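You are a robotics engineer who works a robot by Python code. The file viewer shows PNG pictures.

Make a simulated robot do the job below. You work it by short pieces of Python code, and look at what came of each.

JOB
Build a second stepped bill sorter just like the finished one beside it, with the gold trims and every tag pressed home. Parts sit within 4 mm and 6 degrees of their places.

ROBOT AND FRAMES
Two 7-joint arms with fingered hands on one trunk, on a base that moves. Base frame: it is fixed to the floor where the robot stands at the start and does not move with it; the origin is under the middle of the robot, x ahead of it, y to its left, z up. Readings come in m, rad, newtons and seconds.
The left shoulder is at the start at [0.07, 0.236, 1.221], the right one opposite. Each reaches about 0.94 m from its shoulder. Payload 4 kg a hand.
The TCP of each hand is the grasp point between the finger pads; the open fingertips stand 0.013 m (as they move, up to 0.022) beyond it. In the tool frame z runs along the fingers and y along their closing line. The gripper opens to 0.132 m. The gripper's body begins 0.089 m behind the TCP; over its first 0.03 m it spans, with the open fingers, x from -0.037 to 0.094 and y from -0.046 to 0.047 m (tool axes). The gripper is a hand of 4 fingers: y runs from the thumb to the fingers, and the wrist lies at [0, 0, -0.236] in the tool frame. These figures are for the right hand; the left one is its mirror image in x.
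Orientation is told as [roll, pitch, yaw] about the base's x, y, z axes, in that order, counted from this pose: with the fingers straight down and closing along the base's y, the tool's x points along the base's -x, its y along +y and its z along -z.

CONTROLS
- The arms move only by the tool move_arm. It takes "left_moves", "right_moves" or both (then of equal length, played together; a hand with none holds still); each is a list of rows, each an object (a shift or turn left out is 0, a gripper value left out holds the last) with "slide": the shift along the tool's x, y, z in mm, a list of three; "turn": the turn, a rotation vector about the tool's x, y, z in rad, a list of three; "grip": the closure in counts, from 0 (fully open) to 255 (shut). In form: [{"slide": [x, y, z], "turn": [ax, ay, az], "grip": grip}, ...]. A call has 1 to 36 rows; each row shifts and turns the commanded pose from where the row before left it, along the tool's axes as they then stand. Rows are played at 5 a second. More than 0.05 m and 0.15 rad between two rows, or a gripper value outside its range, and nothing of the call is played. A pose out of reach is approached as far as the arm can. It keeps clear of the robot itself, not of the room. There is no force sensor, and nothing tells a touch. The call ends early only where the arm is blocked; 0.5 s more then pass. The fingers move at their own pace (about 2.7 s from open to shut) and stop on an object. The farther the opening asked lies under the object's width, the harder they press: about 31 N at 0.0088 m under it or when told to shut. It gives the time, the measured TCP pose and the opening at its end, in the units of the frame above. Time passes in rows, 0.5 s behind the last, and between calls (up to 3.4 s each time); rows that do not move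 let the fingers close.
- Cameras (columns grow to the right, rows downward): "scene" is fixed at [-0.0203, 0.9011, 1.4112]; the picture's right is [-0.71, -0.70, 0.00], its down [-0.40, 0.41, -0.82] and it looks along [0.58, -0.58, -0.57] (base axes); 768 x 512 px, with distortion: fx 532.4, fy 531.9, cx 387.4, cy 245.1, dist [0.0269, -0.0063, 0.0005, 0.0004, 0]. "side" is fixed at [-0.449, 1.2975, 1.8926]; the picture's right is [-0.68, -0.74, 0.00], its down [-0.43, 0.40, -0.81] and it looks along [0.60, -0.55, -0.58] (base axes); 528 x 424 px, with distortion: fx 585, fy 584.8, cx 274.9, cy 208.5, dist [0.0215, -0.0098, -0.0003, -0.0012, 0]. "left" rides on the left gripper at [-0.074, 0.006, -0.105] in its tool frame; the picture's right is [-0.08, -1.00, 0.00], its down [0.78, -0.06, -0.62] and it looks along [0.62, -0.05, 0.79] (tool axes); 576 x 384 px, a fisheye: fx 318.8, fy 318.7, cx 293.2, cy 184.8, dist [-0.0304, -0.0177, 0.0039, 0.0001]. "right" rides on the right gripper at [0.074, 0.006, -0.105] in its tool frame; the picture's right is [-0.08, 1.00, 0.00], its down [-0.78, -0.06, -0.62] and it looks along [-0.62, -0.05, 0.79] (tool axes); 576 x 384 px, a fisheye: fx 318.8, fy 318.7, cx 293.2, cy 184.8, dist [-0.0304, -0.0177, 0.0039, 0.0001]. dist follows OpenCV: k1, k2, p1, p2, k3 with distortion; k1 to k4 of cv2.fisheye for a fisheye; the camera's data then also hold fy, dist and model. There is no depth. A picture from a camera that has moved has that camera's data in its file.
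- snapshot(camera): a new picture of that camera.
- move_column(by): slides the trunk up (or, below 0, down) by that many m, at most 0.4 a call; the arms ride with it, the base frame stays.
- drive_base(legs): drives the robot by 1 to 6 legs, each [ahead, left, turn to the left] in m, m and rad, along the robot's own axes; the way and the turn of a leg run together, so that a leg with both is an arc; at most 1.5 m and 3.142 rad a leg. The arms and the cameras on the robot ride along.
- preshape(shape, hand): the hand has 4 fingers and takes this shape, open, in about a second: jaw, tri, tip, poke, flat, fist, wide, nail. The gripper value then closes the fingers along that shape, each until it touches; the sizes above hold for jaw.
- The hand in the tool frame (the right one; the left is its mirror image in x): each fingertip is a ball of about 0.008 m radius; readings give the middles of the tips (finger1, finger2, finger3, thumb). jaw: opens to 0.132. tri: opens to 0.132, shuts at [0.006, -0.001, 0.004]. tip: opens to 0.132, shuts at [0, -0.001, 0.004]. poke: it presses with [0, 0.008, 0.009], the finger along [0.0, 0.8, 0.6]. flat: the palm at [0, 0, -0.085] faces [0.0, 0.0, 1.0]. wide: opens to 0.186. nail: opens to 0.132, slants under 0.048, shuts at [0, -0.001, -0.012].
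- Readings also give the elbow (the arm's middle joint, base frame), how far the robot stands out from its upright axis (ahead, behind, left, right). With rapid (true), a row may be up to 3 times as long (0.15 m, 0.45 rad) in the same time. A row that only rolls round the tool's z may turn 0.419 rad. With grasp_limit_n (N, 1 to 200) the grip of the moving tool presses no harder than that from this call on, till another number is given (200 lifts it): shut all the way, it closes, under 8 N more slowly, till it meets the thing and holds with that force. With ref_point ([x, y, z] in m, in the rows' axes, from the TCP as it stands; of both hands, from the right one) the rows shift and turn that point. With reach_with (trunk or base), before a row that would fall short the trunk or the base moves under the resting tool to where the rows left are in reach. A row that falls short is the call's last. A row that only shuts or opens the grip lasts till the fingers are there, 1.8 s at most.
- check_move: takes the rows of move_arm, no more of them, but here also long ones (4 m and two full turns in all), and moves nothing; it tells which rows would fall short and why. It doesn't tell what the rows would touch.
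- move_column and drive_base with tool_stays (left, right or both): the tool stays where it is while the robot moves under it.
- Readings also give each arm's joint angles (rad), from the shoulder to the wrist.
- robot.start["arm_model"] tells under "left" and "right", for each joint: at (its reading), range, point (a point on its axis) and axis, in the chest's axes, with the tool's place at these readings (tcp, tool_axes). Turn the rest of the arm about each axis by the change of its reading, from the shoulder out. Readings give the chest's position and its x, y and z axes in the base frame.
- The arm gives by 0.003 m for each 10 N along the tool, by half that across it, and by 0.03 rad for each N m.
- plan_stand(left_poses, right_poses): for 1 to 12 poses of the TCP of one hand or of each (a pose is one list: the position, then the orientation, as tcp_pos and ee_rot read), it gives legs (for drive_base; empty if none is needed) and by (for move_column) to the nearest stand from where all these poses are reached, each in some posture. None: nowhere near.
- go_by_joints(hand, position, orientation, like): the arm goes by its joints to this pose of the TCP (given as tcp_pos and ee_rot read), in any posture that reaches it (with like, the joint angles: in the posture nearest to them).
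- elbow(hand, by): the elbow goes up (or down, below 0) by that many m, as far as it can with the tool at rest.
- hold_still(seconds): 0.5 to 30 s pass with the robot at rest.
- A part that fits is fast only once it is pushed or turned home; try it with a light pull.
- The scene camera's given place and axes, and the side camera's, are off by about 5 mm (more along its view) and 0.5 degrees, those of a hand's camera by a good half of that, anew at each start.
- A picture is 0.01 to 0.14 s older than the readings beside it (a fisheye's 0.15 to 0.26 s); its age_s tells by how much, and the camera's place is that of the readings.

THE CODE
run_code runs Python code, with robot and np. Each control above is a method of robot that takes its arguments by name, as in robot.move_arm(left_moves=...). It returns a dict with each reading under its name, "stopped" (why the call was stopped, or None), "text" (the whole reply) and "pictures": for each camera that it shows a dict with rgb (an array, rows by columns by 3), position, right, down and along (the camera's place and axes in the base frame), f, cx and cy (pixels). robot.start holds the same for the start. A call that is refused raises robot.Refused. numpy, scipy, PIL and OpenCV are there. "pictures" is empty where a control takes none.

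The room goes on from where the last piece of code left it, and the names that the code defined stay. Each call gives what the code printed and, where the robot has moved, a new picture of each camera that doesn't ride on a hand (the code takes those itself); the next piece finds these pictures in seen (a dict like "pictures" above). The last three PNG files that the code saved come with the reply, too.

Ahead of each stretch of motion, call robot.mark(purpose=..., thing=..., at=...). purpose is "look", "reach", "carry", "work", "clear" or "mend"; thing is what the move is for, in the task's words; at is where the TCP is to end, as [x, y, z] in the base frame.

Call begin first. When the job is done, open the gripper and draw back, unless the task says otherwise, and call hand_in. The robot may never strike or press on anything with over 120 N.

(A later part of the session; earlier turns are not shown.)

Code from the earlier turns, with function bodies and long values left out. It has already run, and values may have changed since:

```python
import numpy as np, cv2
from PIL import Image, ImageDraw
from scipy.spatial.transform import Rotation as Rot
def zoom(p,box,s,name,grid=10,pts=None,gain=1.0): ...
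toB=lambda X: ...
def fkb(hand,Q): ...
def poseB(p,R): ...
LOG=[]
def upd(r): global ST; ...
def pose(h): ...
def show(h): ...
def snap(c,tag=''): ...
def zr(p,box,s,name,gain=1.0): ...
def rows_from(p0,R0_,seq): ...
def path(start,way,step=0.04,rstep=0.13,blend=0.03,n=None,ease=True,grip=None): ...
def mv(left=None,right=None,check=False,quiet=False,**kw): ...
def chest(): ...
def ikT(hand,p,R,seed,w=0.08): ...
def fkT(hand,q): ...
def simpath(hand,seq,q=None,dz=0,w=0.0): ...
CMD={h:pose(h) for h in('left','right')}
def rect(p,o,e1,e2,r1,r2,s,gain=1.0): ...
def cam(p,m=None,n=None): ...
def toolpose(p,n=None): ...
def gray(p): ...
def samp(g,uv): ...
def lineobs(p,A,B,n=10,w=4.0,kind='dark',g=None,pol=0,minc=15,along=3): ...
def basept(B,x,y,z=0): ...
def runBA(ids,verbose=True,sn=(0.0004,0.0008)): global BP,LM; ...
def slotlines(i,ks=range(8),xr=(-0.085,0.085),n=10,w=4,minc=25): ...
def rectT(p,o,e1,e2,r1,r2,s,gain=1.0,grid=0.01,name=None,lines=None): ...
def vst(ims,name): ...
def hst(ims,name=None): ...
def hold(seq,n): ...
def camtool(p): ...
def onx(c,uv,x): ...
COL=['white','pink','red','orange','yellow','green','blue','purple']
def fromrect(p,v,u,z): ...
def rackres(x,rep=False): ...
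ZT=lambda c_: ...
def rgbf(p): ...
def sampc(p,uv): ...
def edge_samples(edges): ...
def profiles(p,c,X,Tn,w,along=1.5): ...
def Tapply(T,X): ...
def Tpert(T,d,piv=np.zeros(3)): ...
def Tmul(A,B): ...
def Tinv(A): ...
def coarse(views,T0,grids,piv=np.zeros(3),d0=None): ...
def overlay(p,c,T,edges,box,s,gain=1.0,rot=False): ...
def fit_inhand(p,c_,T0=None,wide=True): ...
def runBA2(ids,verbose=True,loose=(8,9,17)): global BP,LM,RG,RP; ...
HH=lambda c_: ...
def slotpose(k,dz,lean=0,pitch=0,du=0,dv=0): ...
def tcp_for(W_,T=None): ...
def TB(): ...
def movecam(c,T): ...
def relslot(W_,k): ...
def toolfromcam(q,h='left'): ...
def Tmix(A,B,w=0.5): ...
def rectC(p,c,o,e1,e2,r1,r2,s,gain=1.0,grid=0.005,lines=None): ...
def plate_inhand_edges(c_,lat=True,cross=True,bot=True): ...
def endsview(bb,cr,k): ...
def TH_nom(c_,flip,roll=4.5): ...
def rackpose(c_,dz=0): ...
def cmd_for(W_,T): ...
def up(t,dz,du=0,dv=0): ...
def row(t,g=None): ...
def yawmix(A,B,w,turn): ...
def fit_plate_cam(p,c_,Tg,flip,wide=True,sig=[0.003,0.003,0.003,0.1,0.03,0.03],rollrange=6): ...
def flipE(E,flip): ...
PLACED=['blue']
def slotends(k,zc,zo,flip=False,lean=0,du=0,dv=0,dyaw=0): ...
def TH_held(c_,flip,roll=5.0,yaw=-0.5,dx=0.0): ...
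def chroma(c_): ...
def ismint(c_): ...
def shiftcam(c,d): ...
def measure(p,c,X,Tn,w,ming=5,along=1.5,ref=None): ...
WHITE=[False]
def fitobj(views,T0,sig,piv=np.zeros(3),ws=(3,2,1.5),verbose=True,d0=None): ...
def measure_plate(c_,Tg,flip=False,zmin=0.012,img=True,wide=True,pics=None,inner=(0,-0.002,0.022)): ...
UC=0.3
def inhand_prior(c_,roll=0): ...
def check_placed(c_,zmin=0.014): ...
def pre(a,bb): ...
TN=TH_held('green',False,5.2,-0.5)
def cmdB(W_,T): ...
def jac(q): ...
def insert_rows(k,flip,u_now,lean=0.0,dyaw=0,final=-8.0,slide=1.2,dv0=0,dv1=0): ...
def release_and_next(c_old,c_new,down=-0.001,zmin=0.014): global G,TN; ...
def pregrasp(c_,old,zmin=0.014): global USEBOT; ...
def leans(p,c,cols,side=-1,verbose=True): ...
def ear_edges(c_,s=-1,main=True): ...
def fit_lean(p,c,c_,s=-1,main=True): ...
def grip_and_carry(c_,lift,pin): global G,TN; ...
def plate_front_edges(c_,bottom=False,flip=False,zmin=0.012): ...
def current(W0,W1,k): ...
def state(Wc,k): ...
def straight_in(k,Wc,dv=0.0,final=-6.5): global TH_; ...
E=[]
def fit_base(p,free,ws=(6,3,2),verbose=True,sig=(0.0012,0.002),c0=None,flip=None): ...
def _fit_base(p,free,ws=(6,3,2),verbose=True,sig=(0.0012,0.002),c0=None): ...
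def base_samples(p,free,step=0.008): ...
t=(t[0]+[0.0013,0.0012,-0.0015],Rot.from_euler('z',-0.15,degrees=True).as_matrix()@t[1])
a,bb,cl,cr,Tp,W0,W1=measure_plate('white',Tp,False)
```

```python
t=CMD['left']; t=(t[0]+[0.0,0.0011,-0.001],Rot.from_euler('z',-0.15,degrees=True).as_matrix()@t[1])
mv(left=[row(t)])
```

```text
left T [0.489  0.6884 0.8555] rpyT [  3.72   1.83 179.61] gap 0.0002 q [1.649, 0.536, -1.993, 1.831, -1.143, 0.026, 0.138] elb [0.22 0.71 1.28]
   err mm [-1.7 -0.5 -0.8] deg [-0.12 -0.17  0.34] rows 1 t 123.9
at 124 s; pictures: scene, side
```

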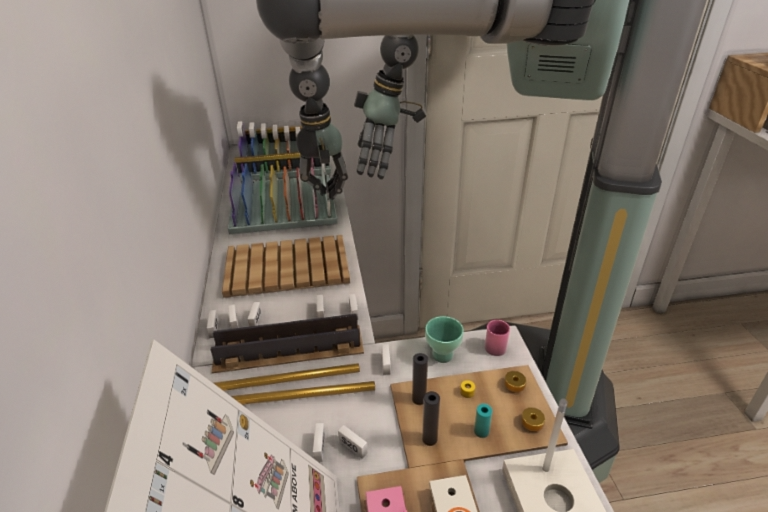

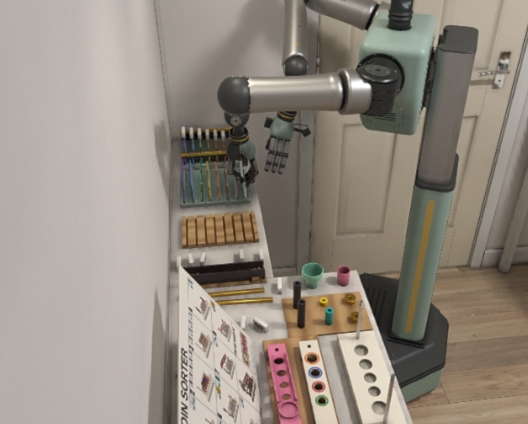

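```python
USEBOT=True; a,bb,cl,cr,Tp,W0,W1=measure_plate('white',Tp,False)
print({k:round(float(x),2) for k,x in state(current(W0,W1,0),0).items()})
```

```text
base in pic 92 d [-0.77 -1.1  -0.6   0.46 -1.21  0.53] {1: (20, -0.26, 0.48), 3: (12, 0.02, 0.13), 4: (22, 0.08, 0.45)}
 pic 92 res [-0.2, 0.2, -0.0, -0.1, 0.2, -0.4, 0.2, 1.2, -0.1, 0.2, -0.2, 0.0, 0.5, -0.3] rms 0.47
 in hand: origin [42.8 -4.9 37. ] rot [6.96 0.82 0.29]
 plate vs slot 0 : near end [0.12 0.77 4.53] far end [0.09 1.74 7.64] rot [ 2.94 -0.93  0.32]
 tool seen - cmd [-2.05 -2.57 -0.1 ]
 pic 92 res [0.7, 1.2, -0.3, 0.1, None, 0.4, 0.1, 1.2] rms 0.65
 pic 93 res [-0.4, None, 0.3, 0.4, -0.1, -0.0, 0.3, -1.5, -0.0, -0.1] rms 0.55
 plate vs slot 0 : near end [ 1.29 -3.07  4.33] far end [ 1.25 -2.52  7.9 ] rot [-2.69 -1.08  0.14]
{'u': 1.27, 'zn': 4.31, 'zf': 7.92, 'vn': 0.17, 'vf': 1.13, 'lean': 2.94, 'yaw': 0.32}
at 124 s; pictures: z1.png
```

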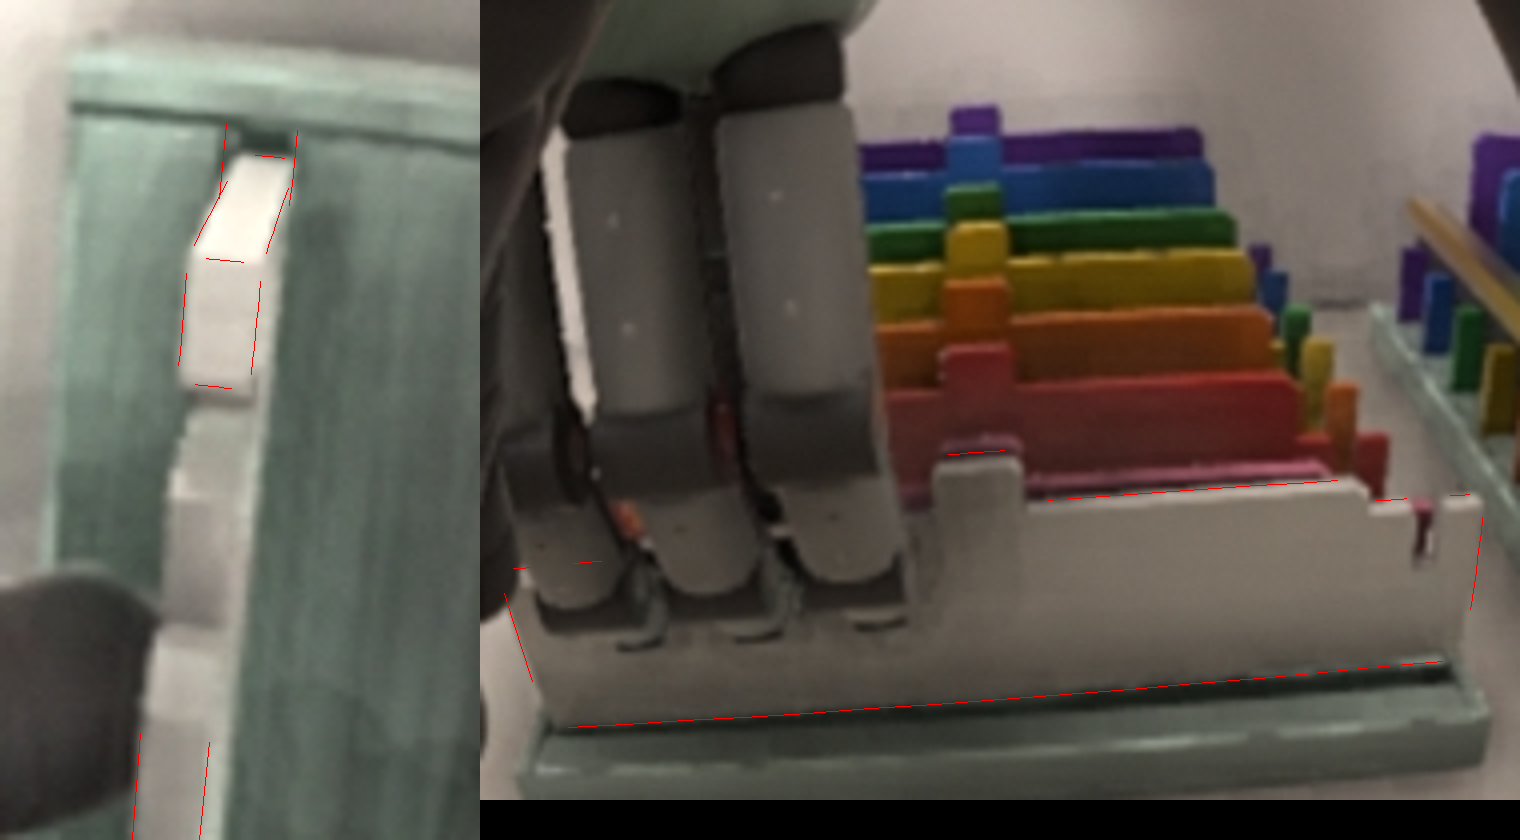

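```python
EF=plate_front_edges('white',False,False,0.012)
def fit_fixed(bb,cr,c_,W0,EF):
    S_=edge_samples(EF); best=None
    for dz in (-0.003,-0.002,-0.001):
        Wi=(W0[0]+[0.001,0,dz],W0[1])
        W=fitobj([(bb,cr,EF,0.4,(0,-0.002,0.022))],Wi,[0.002,0.00002,0.003,0.0002,0.02,0.0001],ws=(3,2,1.5)); relslot(W,COL.index(c_))
    return W
W2=fit_fixed(bb,cr,'white',W0,[EF[i] for i in range(len(EF)) if i not in(0,1,2)])
hst([overlay(bb,cr,W2,EF,(170,120,440,260),5,rot=True)],'z1.png'); print(EF)
```

```text
pic 93 res [-0.1, -0.4, -0.3, 0.7, -0.4, -0.1, 0.0] rms 0.48
 plate vs slot 0 : near end [1.54 0.78 1.54] far end [1.52 1.77 4.35] rot [ 2.94 -0.84  0.32]
 pic 93 res [-0.0, -0.5, -0.4, 0.7, -0.4, -0.1, 0.0] rms 0.47
 plate vs slot 0 : near end [1.64 0.83 1.49] far end [1.61 1.82 4.38] rot [ 2.94 -0.87  0.32]
 pic 93 res [-0.0, -0.4, -0.3, 0.7, -0.4, -0.0, 0.0] rms 0.48
 plate vs slot 0 : near end [1.66 0.89 1.42] far end [1.63 1.87 4.3 ] rot [ 2.94 -0.86  0.32]
[((-0.0947, -0.002, 0.012), (-0.0947, -0.002, 0.032999999999999995), 6), ((-0.074, 0.002, 0.036), (-0.08, 0.002, 0.036), 2), ((-0.089, 0.002, 0.036), (-0.093, 0.002, 0.036), 2), ((0.0947, -0.002, 0.012), (0.0947, -0.002, 0.032999999999999995), 6), ((0.074, 0.002, 0.036), (0.08, 0.002, 0.036), 2), ((0.089, 0.002, 0.036), (0.093, 0.002, 0.036), 2), ((0.012, 0.002, 0.0409), (0.066, 0.002, 0.0409), 10), ((-0.005, 0.002, 0.051699999999999996), (0.005, 0.002, 0.051699999999999996), 3), ((-0.09, -0.002, 0), (0.0, -0.002, 0), 20), ((0, -0.002, 0), (0.09, -0.002, 0), 20)]
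at 124 s; pictures: z1.png
```

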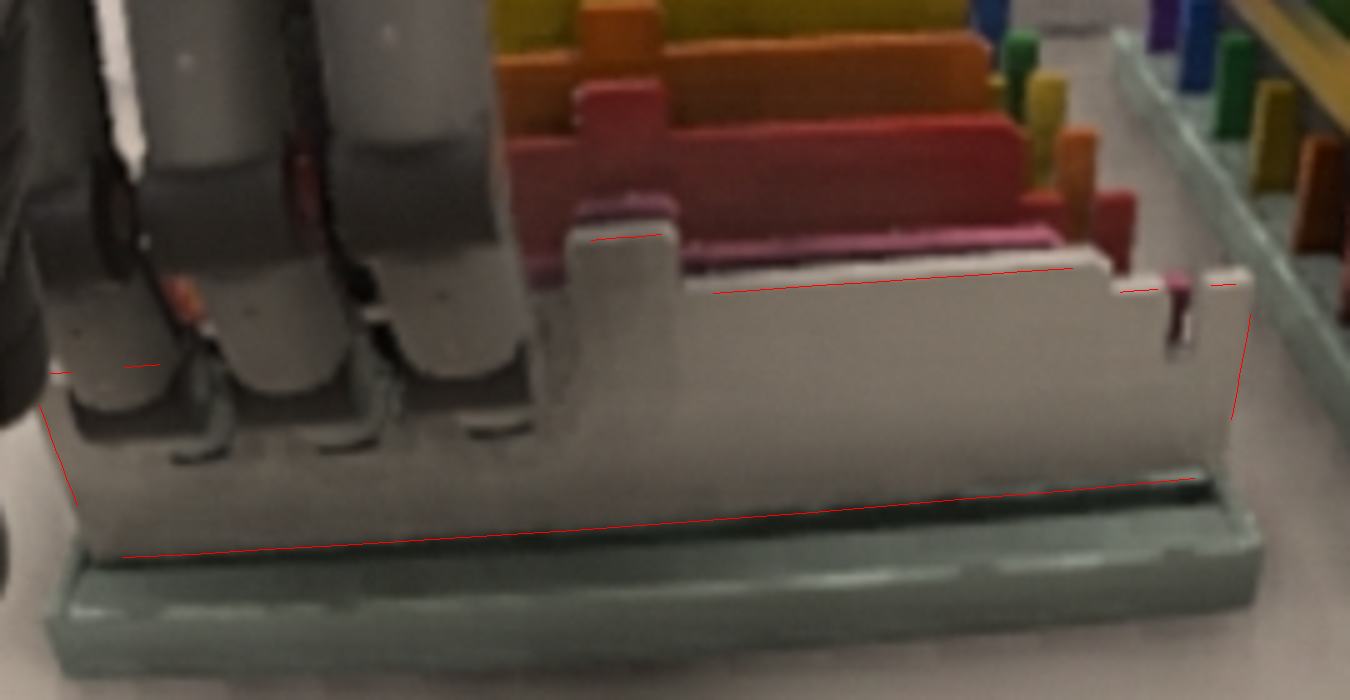

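```python
Wc=W2; k=0; s_=state(Wc,k); TH_=Tmul(Tinv(CMD['left']),Wc); t=CMD['left']; L=s_['lean']
seq=[row(up(t,-0.0008,dv=-0.0006)),row(up(t,-0.0022,dv=-0.0009)),row(tcp_for(slotends(k,-2.8,1.8,False,lean=L,du=1.3,dv=-0.1,dyaw=0.05)))]
for zc,zo,du in[(-3.8,1.5,UC-1.2),(-4.4,-0.5,UC-1.4),(-5.2,-3.8,UC-1.1),(-6.8,-6.8,UC-0.6)]:
    seq.append(row(tcp_for(slotends(k,zc,zo,False,lean=L,du=du,dv=-0.1,dyaw=0.0))))
mv(left=seq)
```

```text
left T [0.4885 0.6875 0.8466] rpyT [  3.78   0.97 179.04] gap 0.0004 q [1.634, 0.517, -2.002, 1.81, -1.145, 0.021, 0.127] elb [0.22 0.71 1.27]
   err mm [-0.9 -0.1 -0.7] deg [-0.18 -0.18  0.06] rows 7 t 125.6
at 126 s; pictures: scene, side
```

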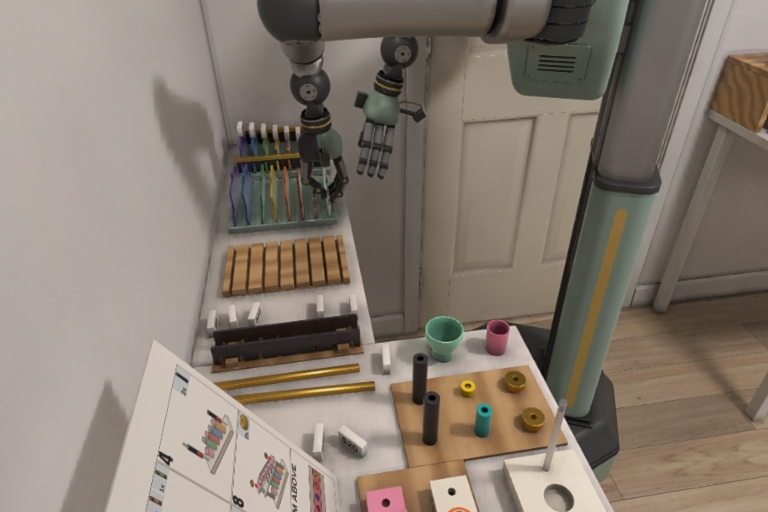

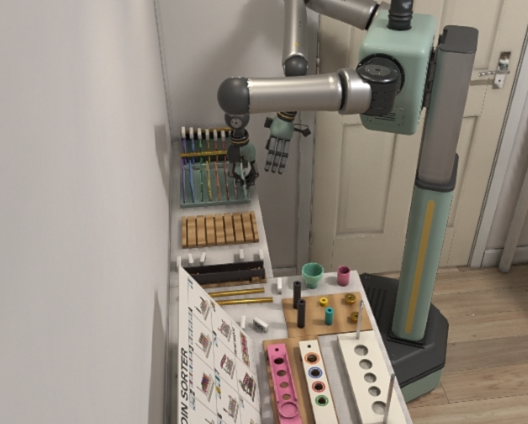

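```python
USEBOT=False; a,bb,cl,cr,Tp2,W0,W1=measure_plate('white',Tp,False,zmin=0.014)
```

```text
base in pic 94 d [ 1.   -2.13  0.53  2.61 -0.67  2.19] {1: (9, -2.18, 0.23), 3: (15, -0.09, 0.41), 4: (32, -0.04, 0.37)}
 pic 94 res [-0.1, 0.3, -0.1, -0.1, -0.1, -0.0, 0.2, 1.0, 0.3, -0.6, -0.0, 0.4, -0.1] rms 0.5
 in hand: origin [42.4 -5.2 37.2] rot [7.14 1.51 0.49]
 plate vs slot 0 : near end [-1.08  1.41 -4.08] far end [-1.1   1.34 -7.01] rot [ 3.17  0.89 -0.04]
 tool seen - cmd [-0.78 -1.16 -1.58]
 pic 94 res [0.3, 0.1, -0.0, -0.1, -0.2, -0.2, 0.2, 0.7] rms 0.48
 pic 95 res [0.1, None, 0.1, None, -0.7, -0.7, 0.3, -0.6] rms 0.44
 plate vs slot 0 : near end [-2.01  1.99 -3.22] far end [-2.01  2.02 -4.96] rot [ 3.99  0.53 -0.01]
at 126 s; pictures: z1.png
```

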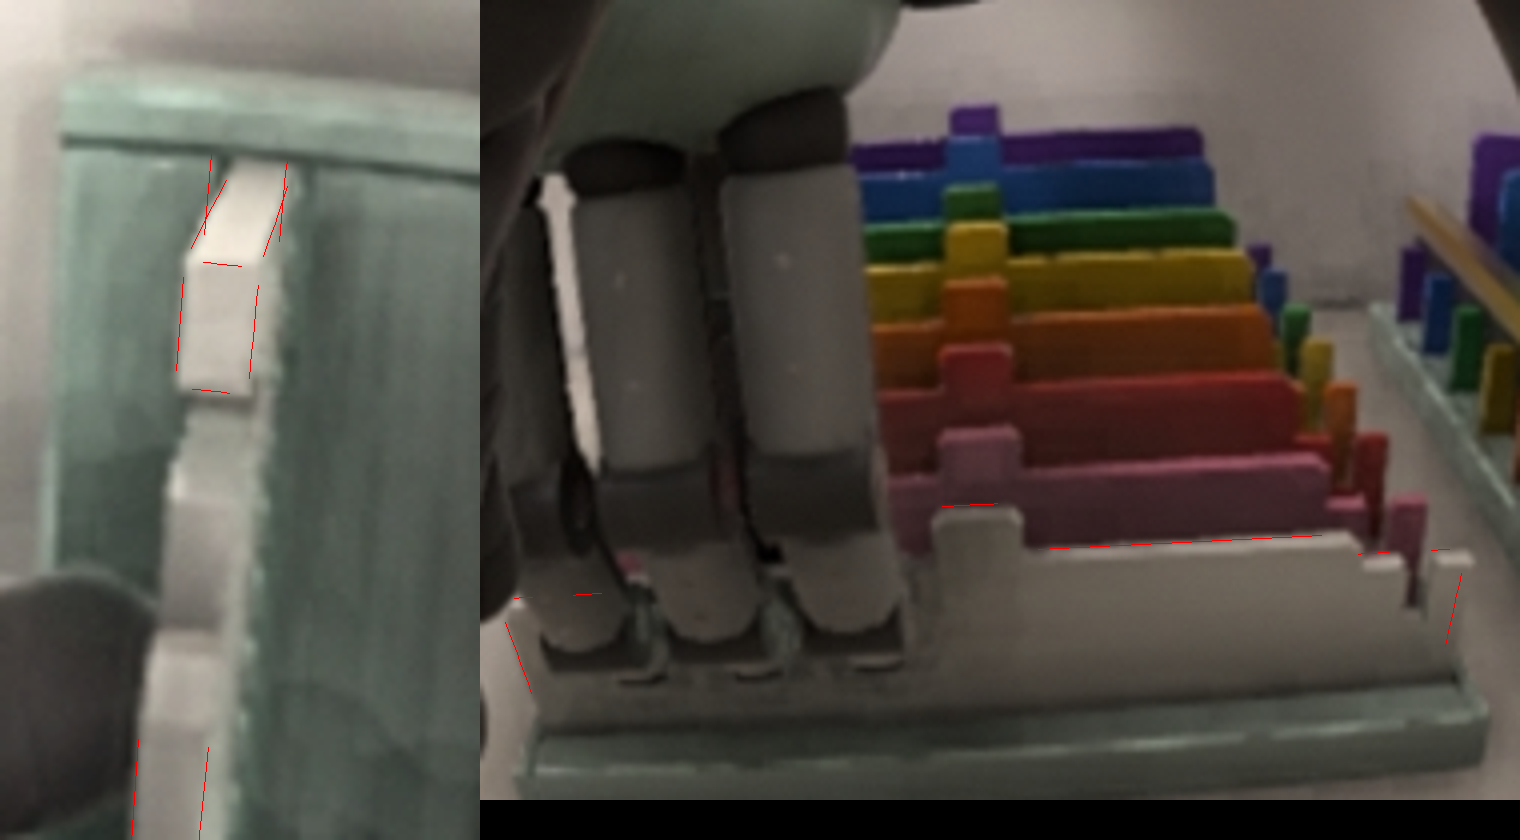

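```python
for i in (2,4,8,9,37,45): print(i,LOG[i]['cam'],LOG[i]['tag'],np.round(cam(LOG[i])['position'],3),np.round(cam(LOG[i])['along'],2))
def full(p,s=2,gain=1.0):
    I=Image.fromarray(np.clip(p['rgb']*gain,0,255).astype(np.uint8)); return I.resize((int(I.width*s),int(I.height*s)),Image.BICUBIC)
vst([hst([full(LOG[37],1.3),full(LOG[45],1.3)],'z1.png'),hst([full(LOG[2],1.3),full(LOG[4],1.3)],'z1.png')],'z1.png') if False else None
hst([full(LOG[37],1.4),full(LOG[45],1.4)],'z1.png'); hst([full(LOG[2],1.4),full(LOG[4],1.4)],'z2.png'); hst([full(LOG[8],1.4),full(LOG[9],1.4)],'z3.png')
```

```text
2 left start [0.071 0.612 1.181] [-0.48 -0.39 -0.79]
4 left stand [0.163 0.769 1.182] [-0.22 -0.58 -0.79]
8 right mid [0.529 0.522 1.078] [ 0.15  0.75 -0.65]
9 right mid2 [0.532 0.502 1.04 ] [ 0.42  0.67 -0.61]
37 left above purple [0.41  0.795 1.   ] [-0.61  0.02 -0.79]
45 left yellow pregrasp [0.411 0.877 0.968] [-0.62  0.03 -0.79]
at 126 s; pictures: z1.png, z2.png, z3.png
```

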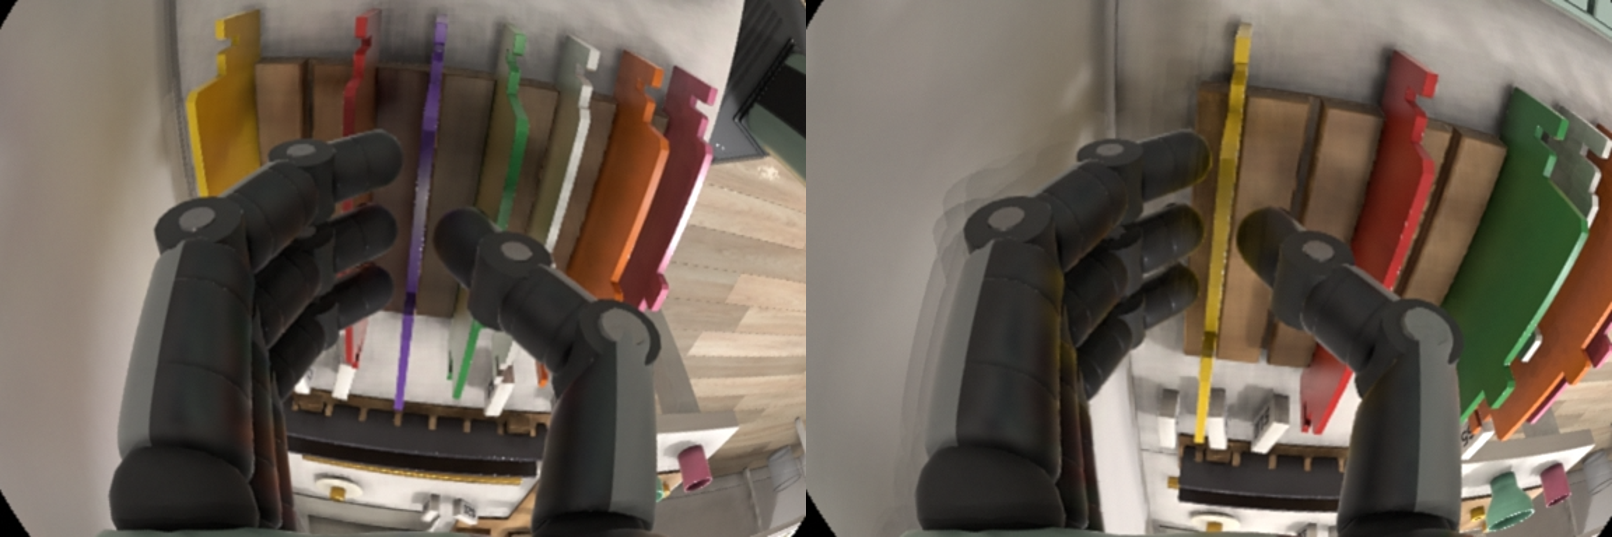

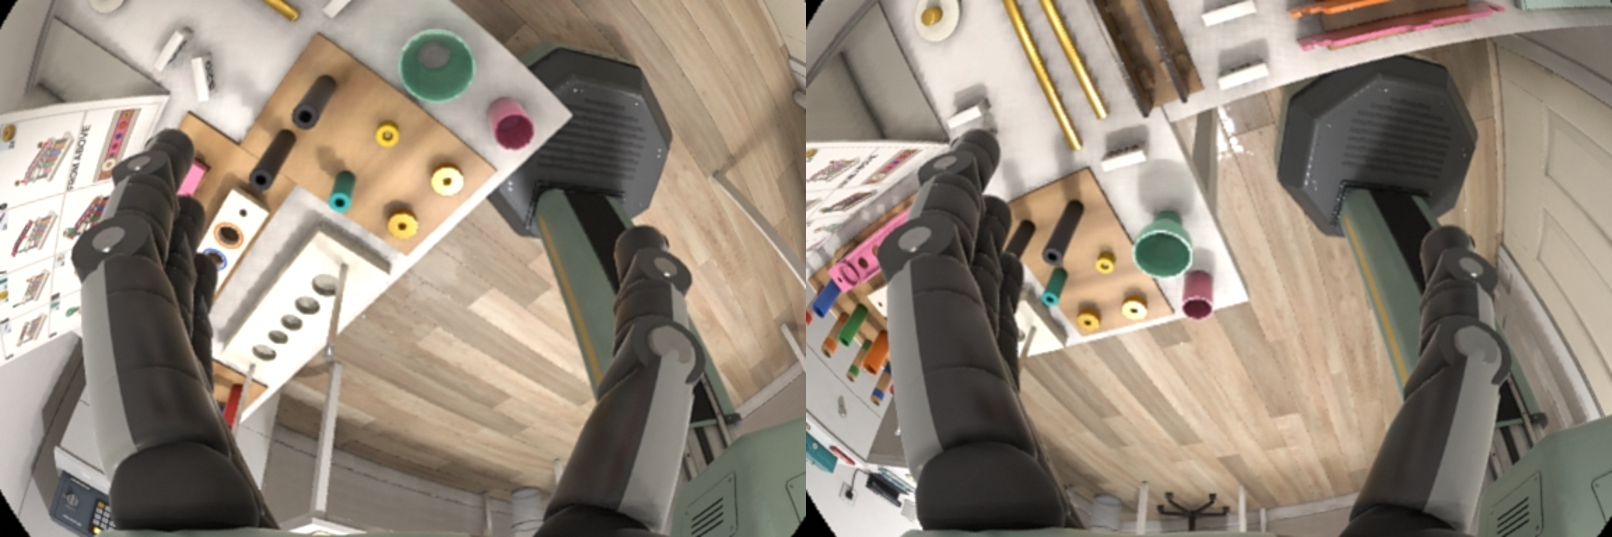

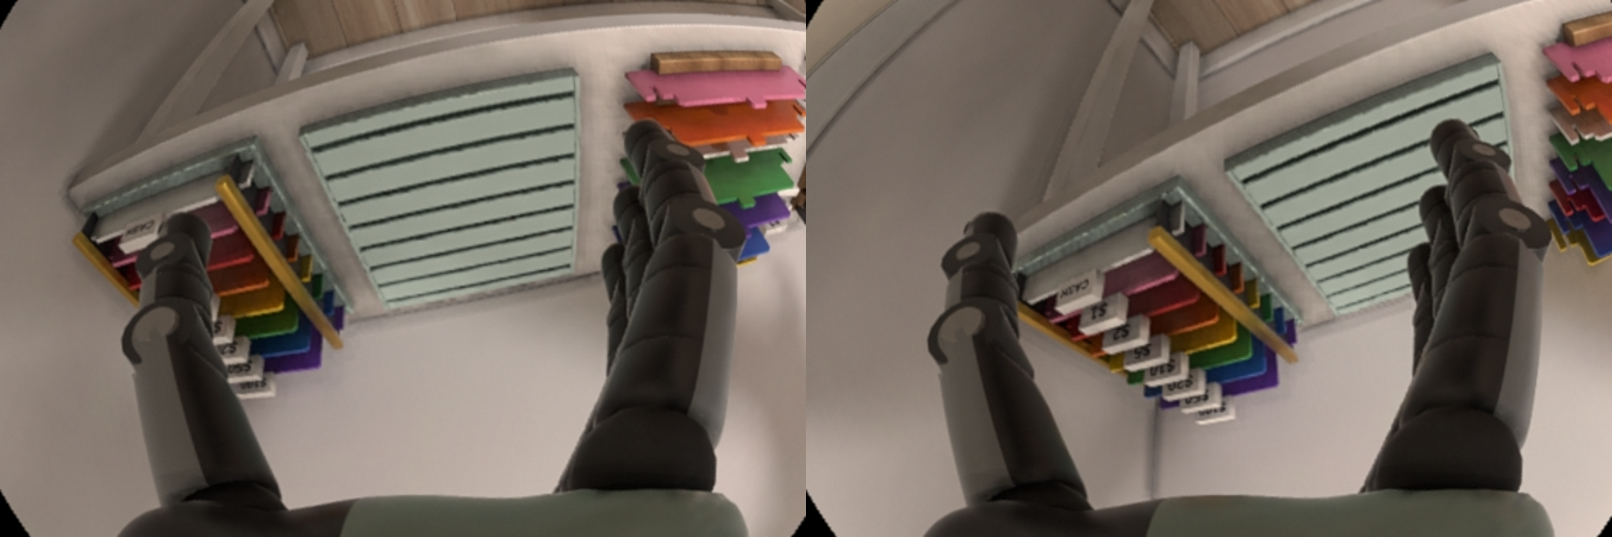

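```python
def zz(p,box,s,gain=1.0,rot=False,gamma=1.0):
    A=np.clip(((p['rgb']/255.)**gamma)*255*gain,0,255).astype(np.uint8)
    I=Image.fromarray(A).crop(box); I=I.resize((int(I.width*s),int(I.height*s)),Image.LANCZOS); return I.rotate(180) if rot else I
hst([zz(LOG[8],(40,90,260,290),4,1.0,True,0.7),zz(LOG[9],(140,110,360,310),4,1.0,True,0.7)],'z1.png')
hst([zz(LOG[37],(195,260,405,360),7,1.0,True,0.6)],'z2.png')
hst([zz(LOG[4],(120,0,340,130),6,1.0,False,0.7)],'z3.png')
```

```text
at 126 s; pictures: z1.png, z2.png, z3.png
```

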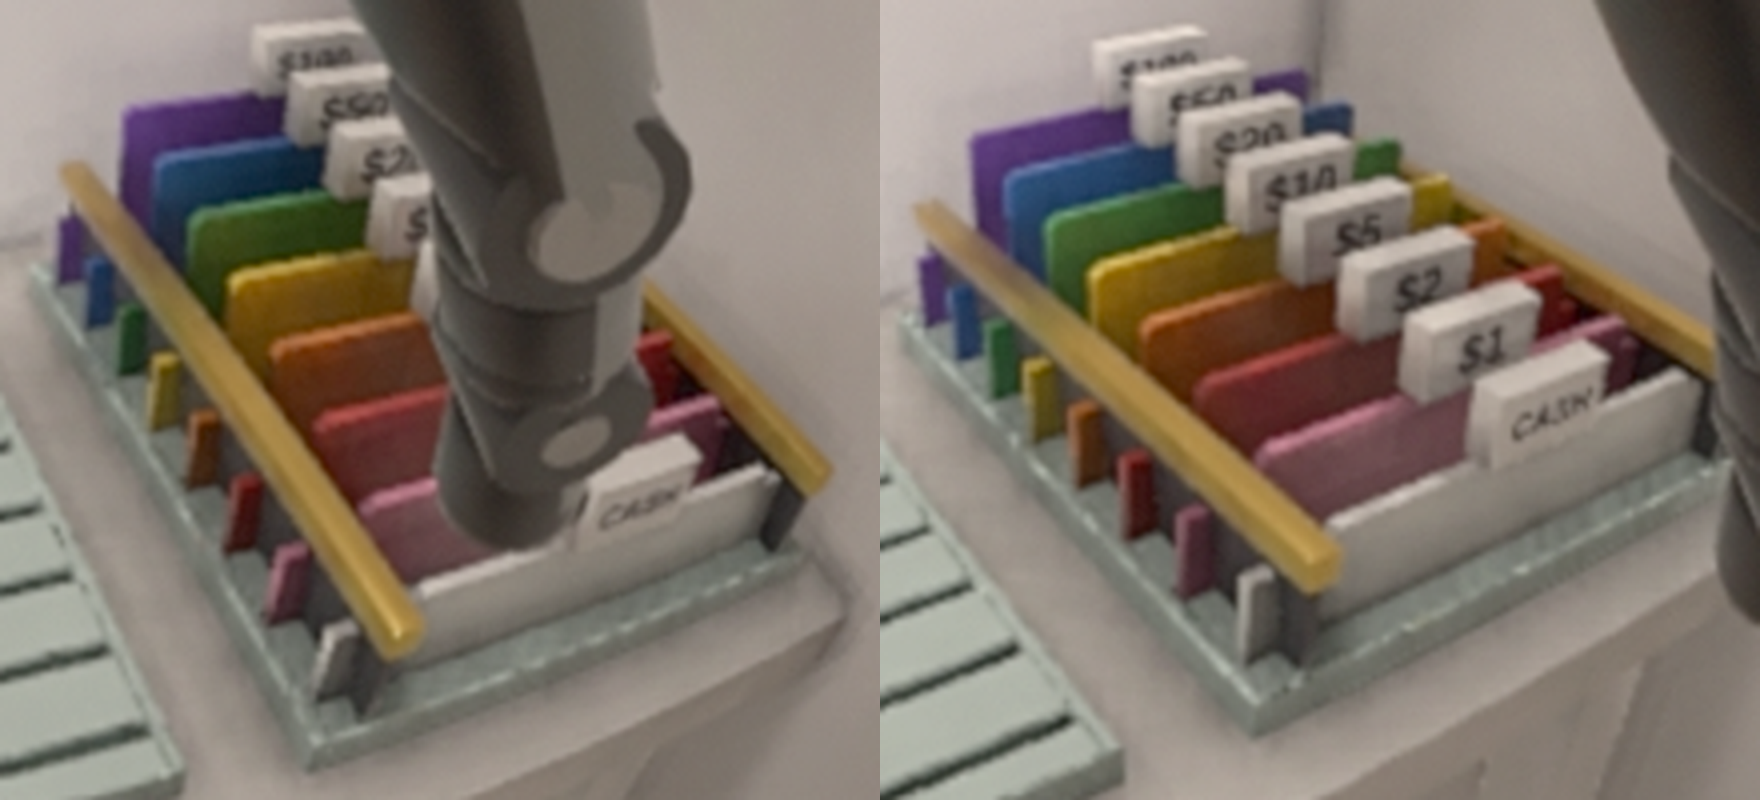

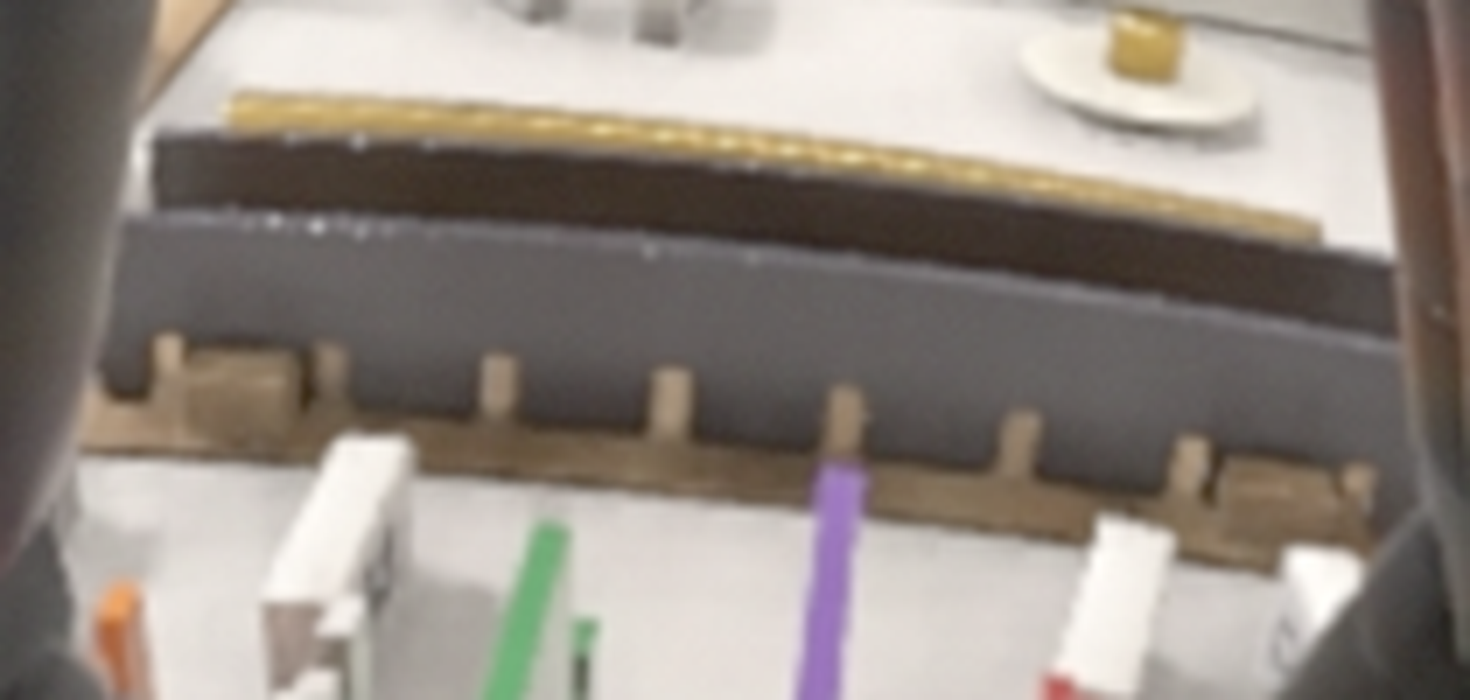

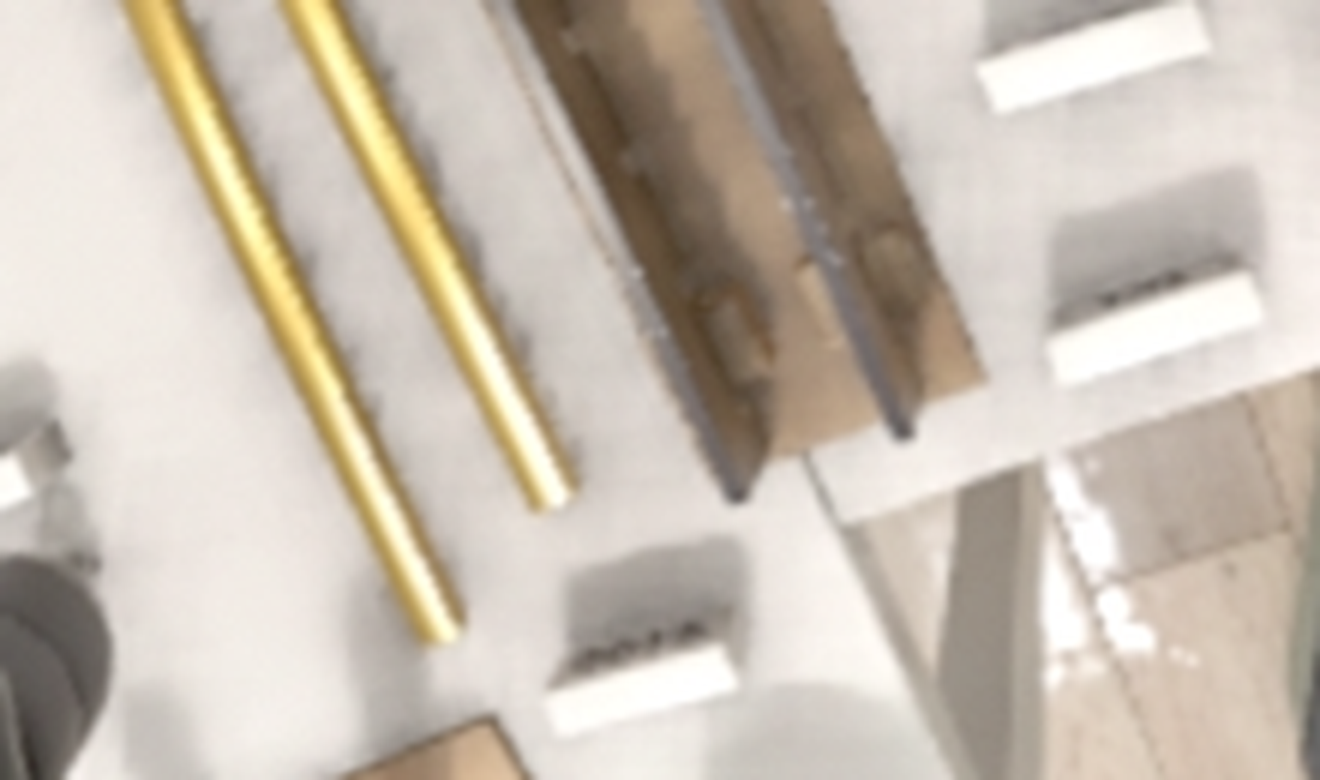

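```python
def Rz(d): return Rot.from_euler('z',d,degrees=True).as_matrix()
def Rx(d): return Rot.from_euler('x',d,degrees=True).as_matrix()
def Ry(d): return Rot.from_euler('y',d,degrees=True).as_matrix()
FLIPZ=np.diag([1.,-1,-1])
def inhand(xg,zg,roll=5.5,pitch=0,yaw=0,y=-0.0009):
    """pose of a thing in the tool frame; its point (xg,0,zg) lies between the fingertip balls"""
    R=FLIPZ@Rot.from_rotvec(np.radians([roll,pitch,yaw])).as_matrix()
    return (np.array([0,y,0.0045])-R@np.array([xg,0,zg]),R)
print(inhand(-0.042,0.051-0.006,5.3),TH_nom('red',False,5.3))
HC=0.036
WA=(np.array([0.0965,0.784,0.804]),Rz(-90))
TC=inhand(0.028,HC-0.0055,5.3)
GA=Tmul(WA,Tinv(TC)); print(GA)
t=up(CMD['left'],-0.001)
s1=[row(up(t,0.008)),row(up(t,0.028)),row(up(t,0.043,du=-0.015,dv=0.002))]
w=(np.array([0.40,0.70,0.905]),t[1])
s2=path((s1[-1][0],s1[-1][1]),[w,up(GA,0.075,du=0.03),up(GA,0.055)],step=0.045,rstep=0.14,blend=0.03)
r=mv(left=s1+s2,check=True)
```

```text
(array([ 0.042 , -0.0051,  0.0493]), array([[ 1.    ,  0.    ,  0.    ],
       [ 0.    , -0.9957,  0.0924],
       [ 0.    , -0.0924, -0.9957]])) (array([ 0.042 , -0.005 ,  0.0493]), array([[ 1.    ,  0.    ,  0.    ],
       [ 0.    , -0.9957,  0.0924],
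       [ 0.    , -0.0924, -0.9957]]))
(array([0.096 , 0.756 , 0.8391]), array([[ 0.    , -0.9957, -0.0924],
       [-1.    , -0.    , -0.    ],
       [ 0.    ,  0.0924, -0.9957]]))
every row is in reach
left fingertips at the last pose, as now bent (base frame): [[0.518, 0.587, 0.89], [0.505, 0.568, 0.889], [0.492, 0.549, 0.889], [0.518, 0.559, 0.889]]
at 126 s; pictures: scene, side
```

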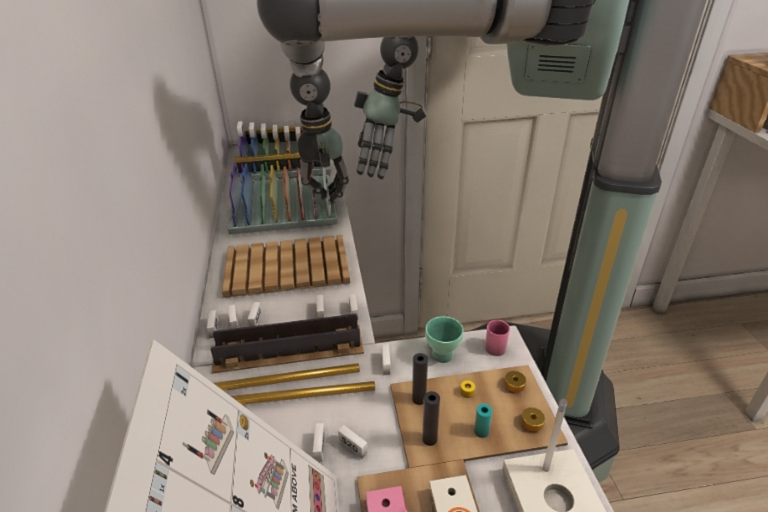

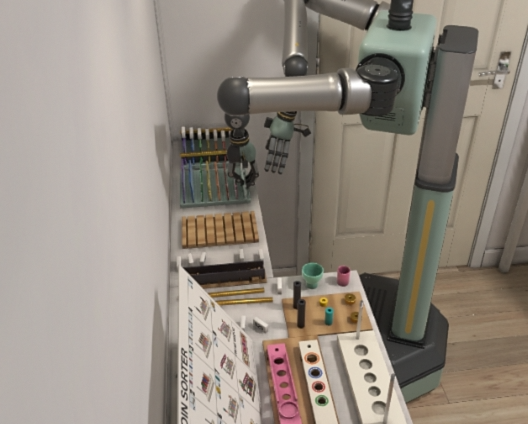

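```python
mv(left=[row(t),row(t,237)],quiet=True); PLACED.append('white')
robot.mark(purpose='clear',thing='white divider',at=list(toB(s1[-1][0])))
mv(left=s1,quiet=True)
robot.mark(purpose='reach',thing='comb',at=list(toB(GA[0])))
mv(left=s2)
```

```text
left T [0.095  0.7559 0.8943] rpyT [ 5.39  0.11 90.06] gap 0.0083 q [2.007, 1.503, -2.238, 1.932, -1.415, -0.117, -2.278] elb [-0.07  0.56  1.27]
   err mm [-1.  -0.1  0.2] deg [-0.11  0.09  0.06] rows 15 t 132.1
at 132 s; pictures: scene, side
```

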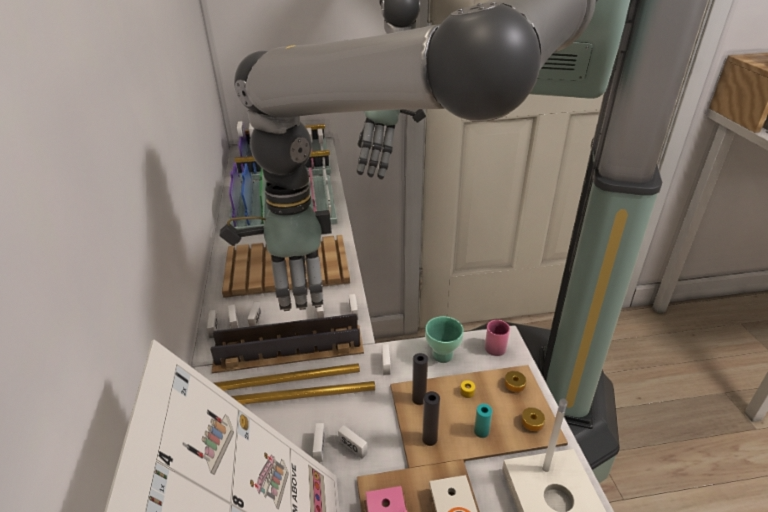

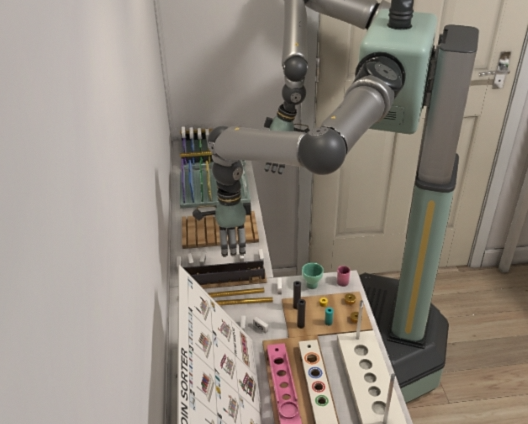

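```python
hA=snap('left','over comb A'); b8=snap('right','eight dividers')
hst([zz(hA,(0,0,576,384),2.6,1.0,False,0.8)],'z1.png'); hst([zz(b8,(170,120,440,330),5,1.0,True,0.8)],'z2.png')
```

```text
at 132 s; pictures: z1.png, z2.png
```

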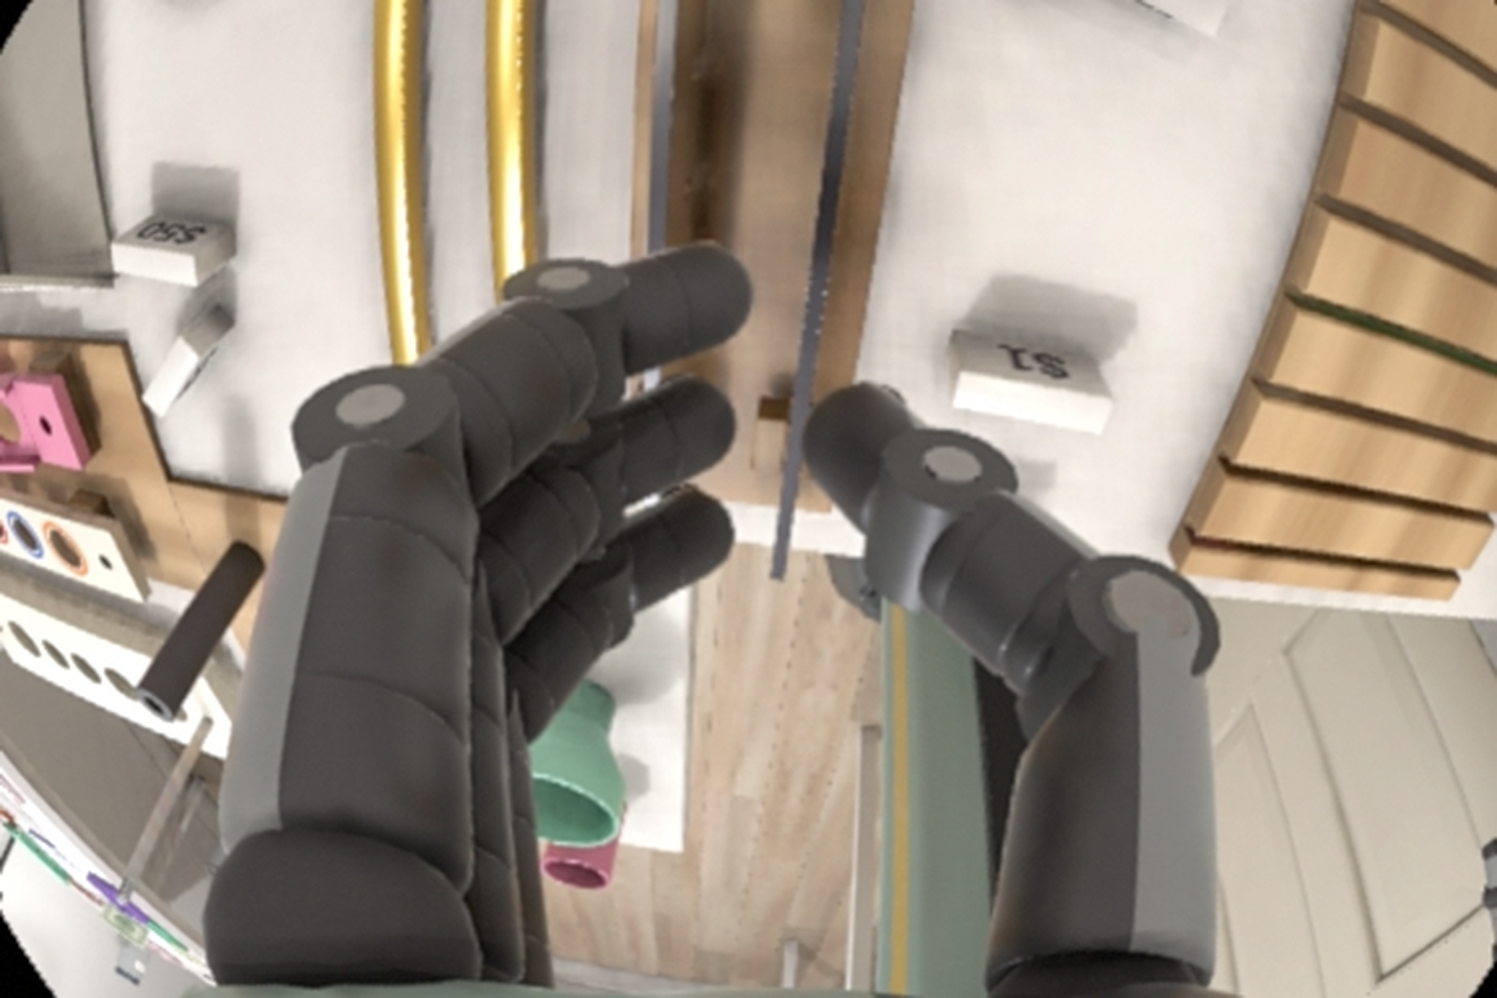

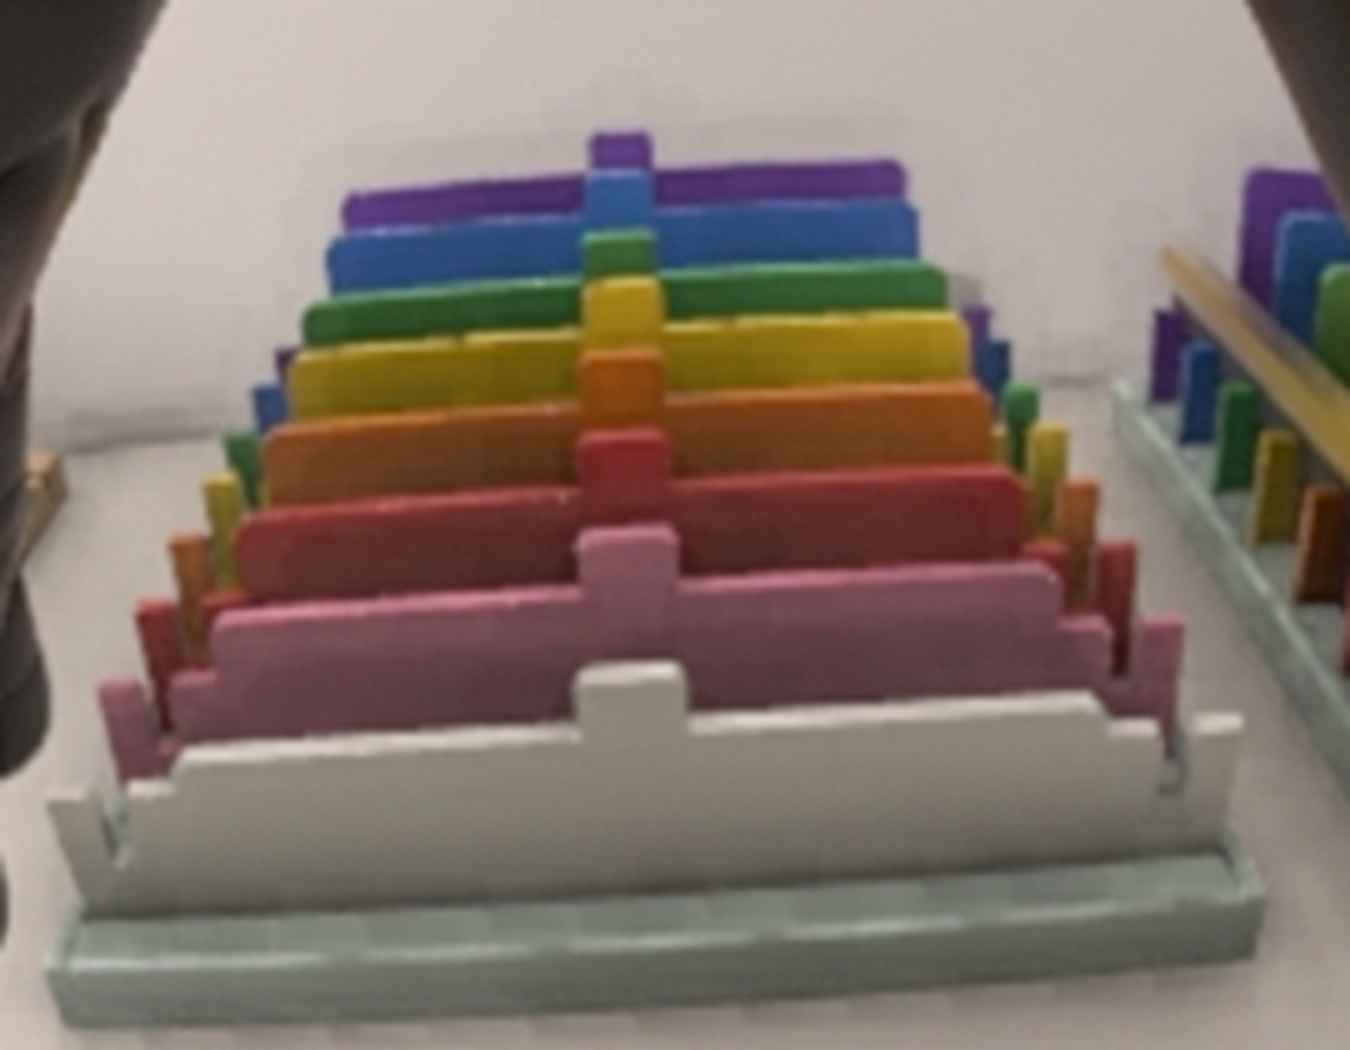

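```python
zoom(hA,(280,0,350,120),8,'z1.png',grid=10)
zoom(hA,(270,130,330,240),9,'z2.png',grid=10)
```

```text
at 132 s; pictures: z1.png, z2.png
```

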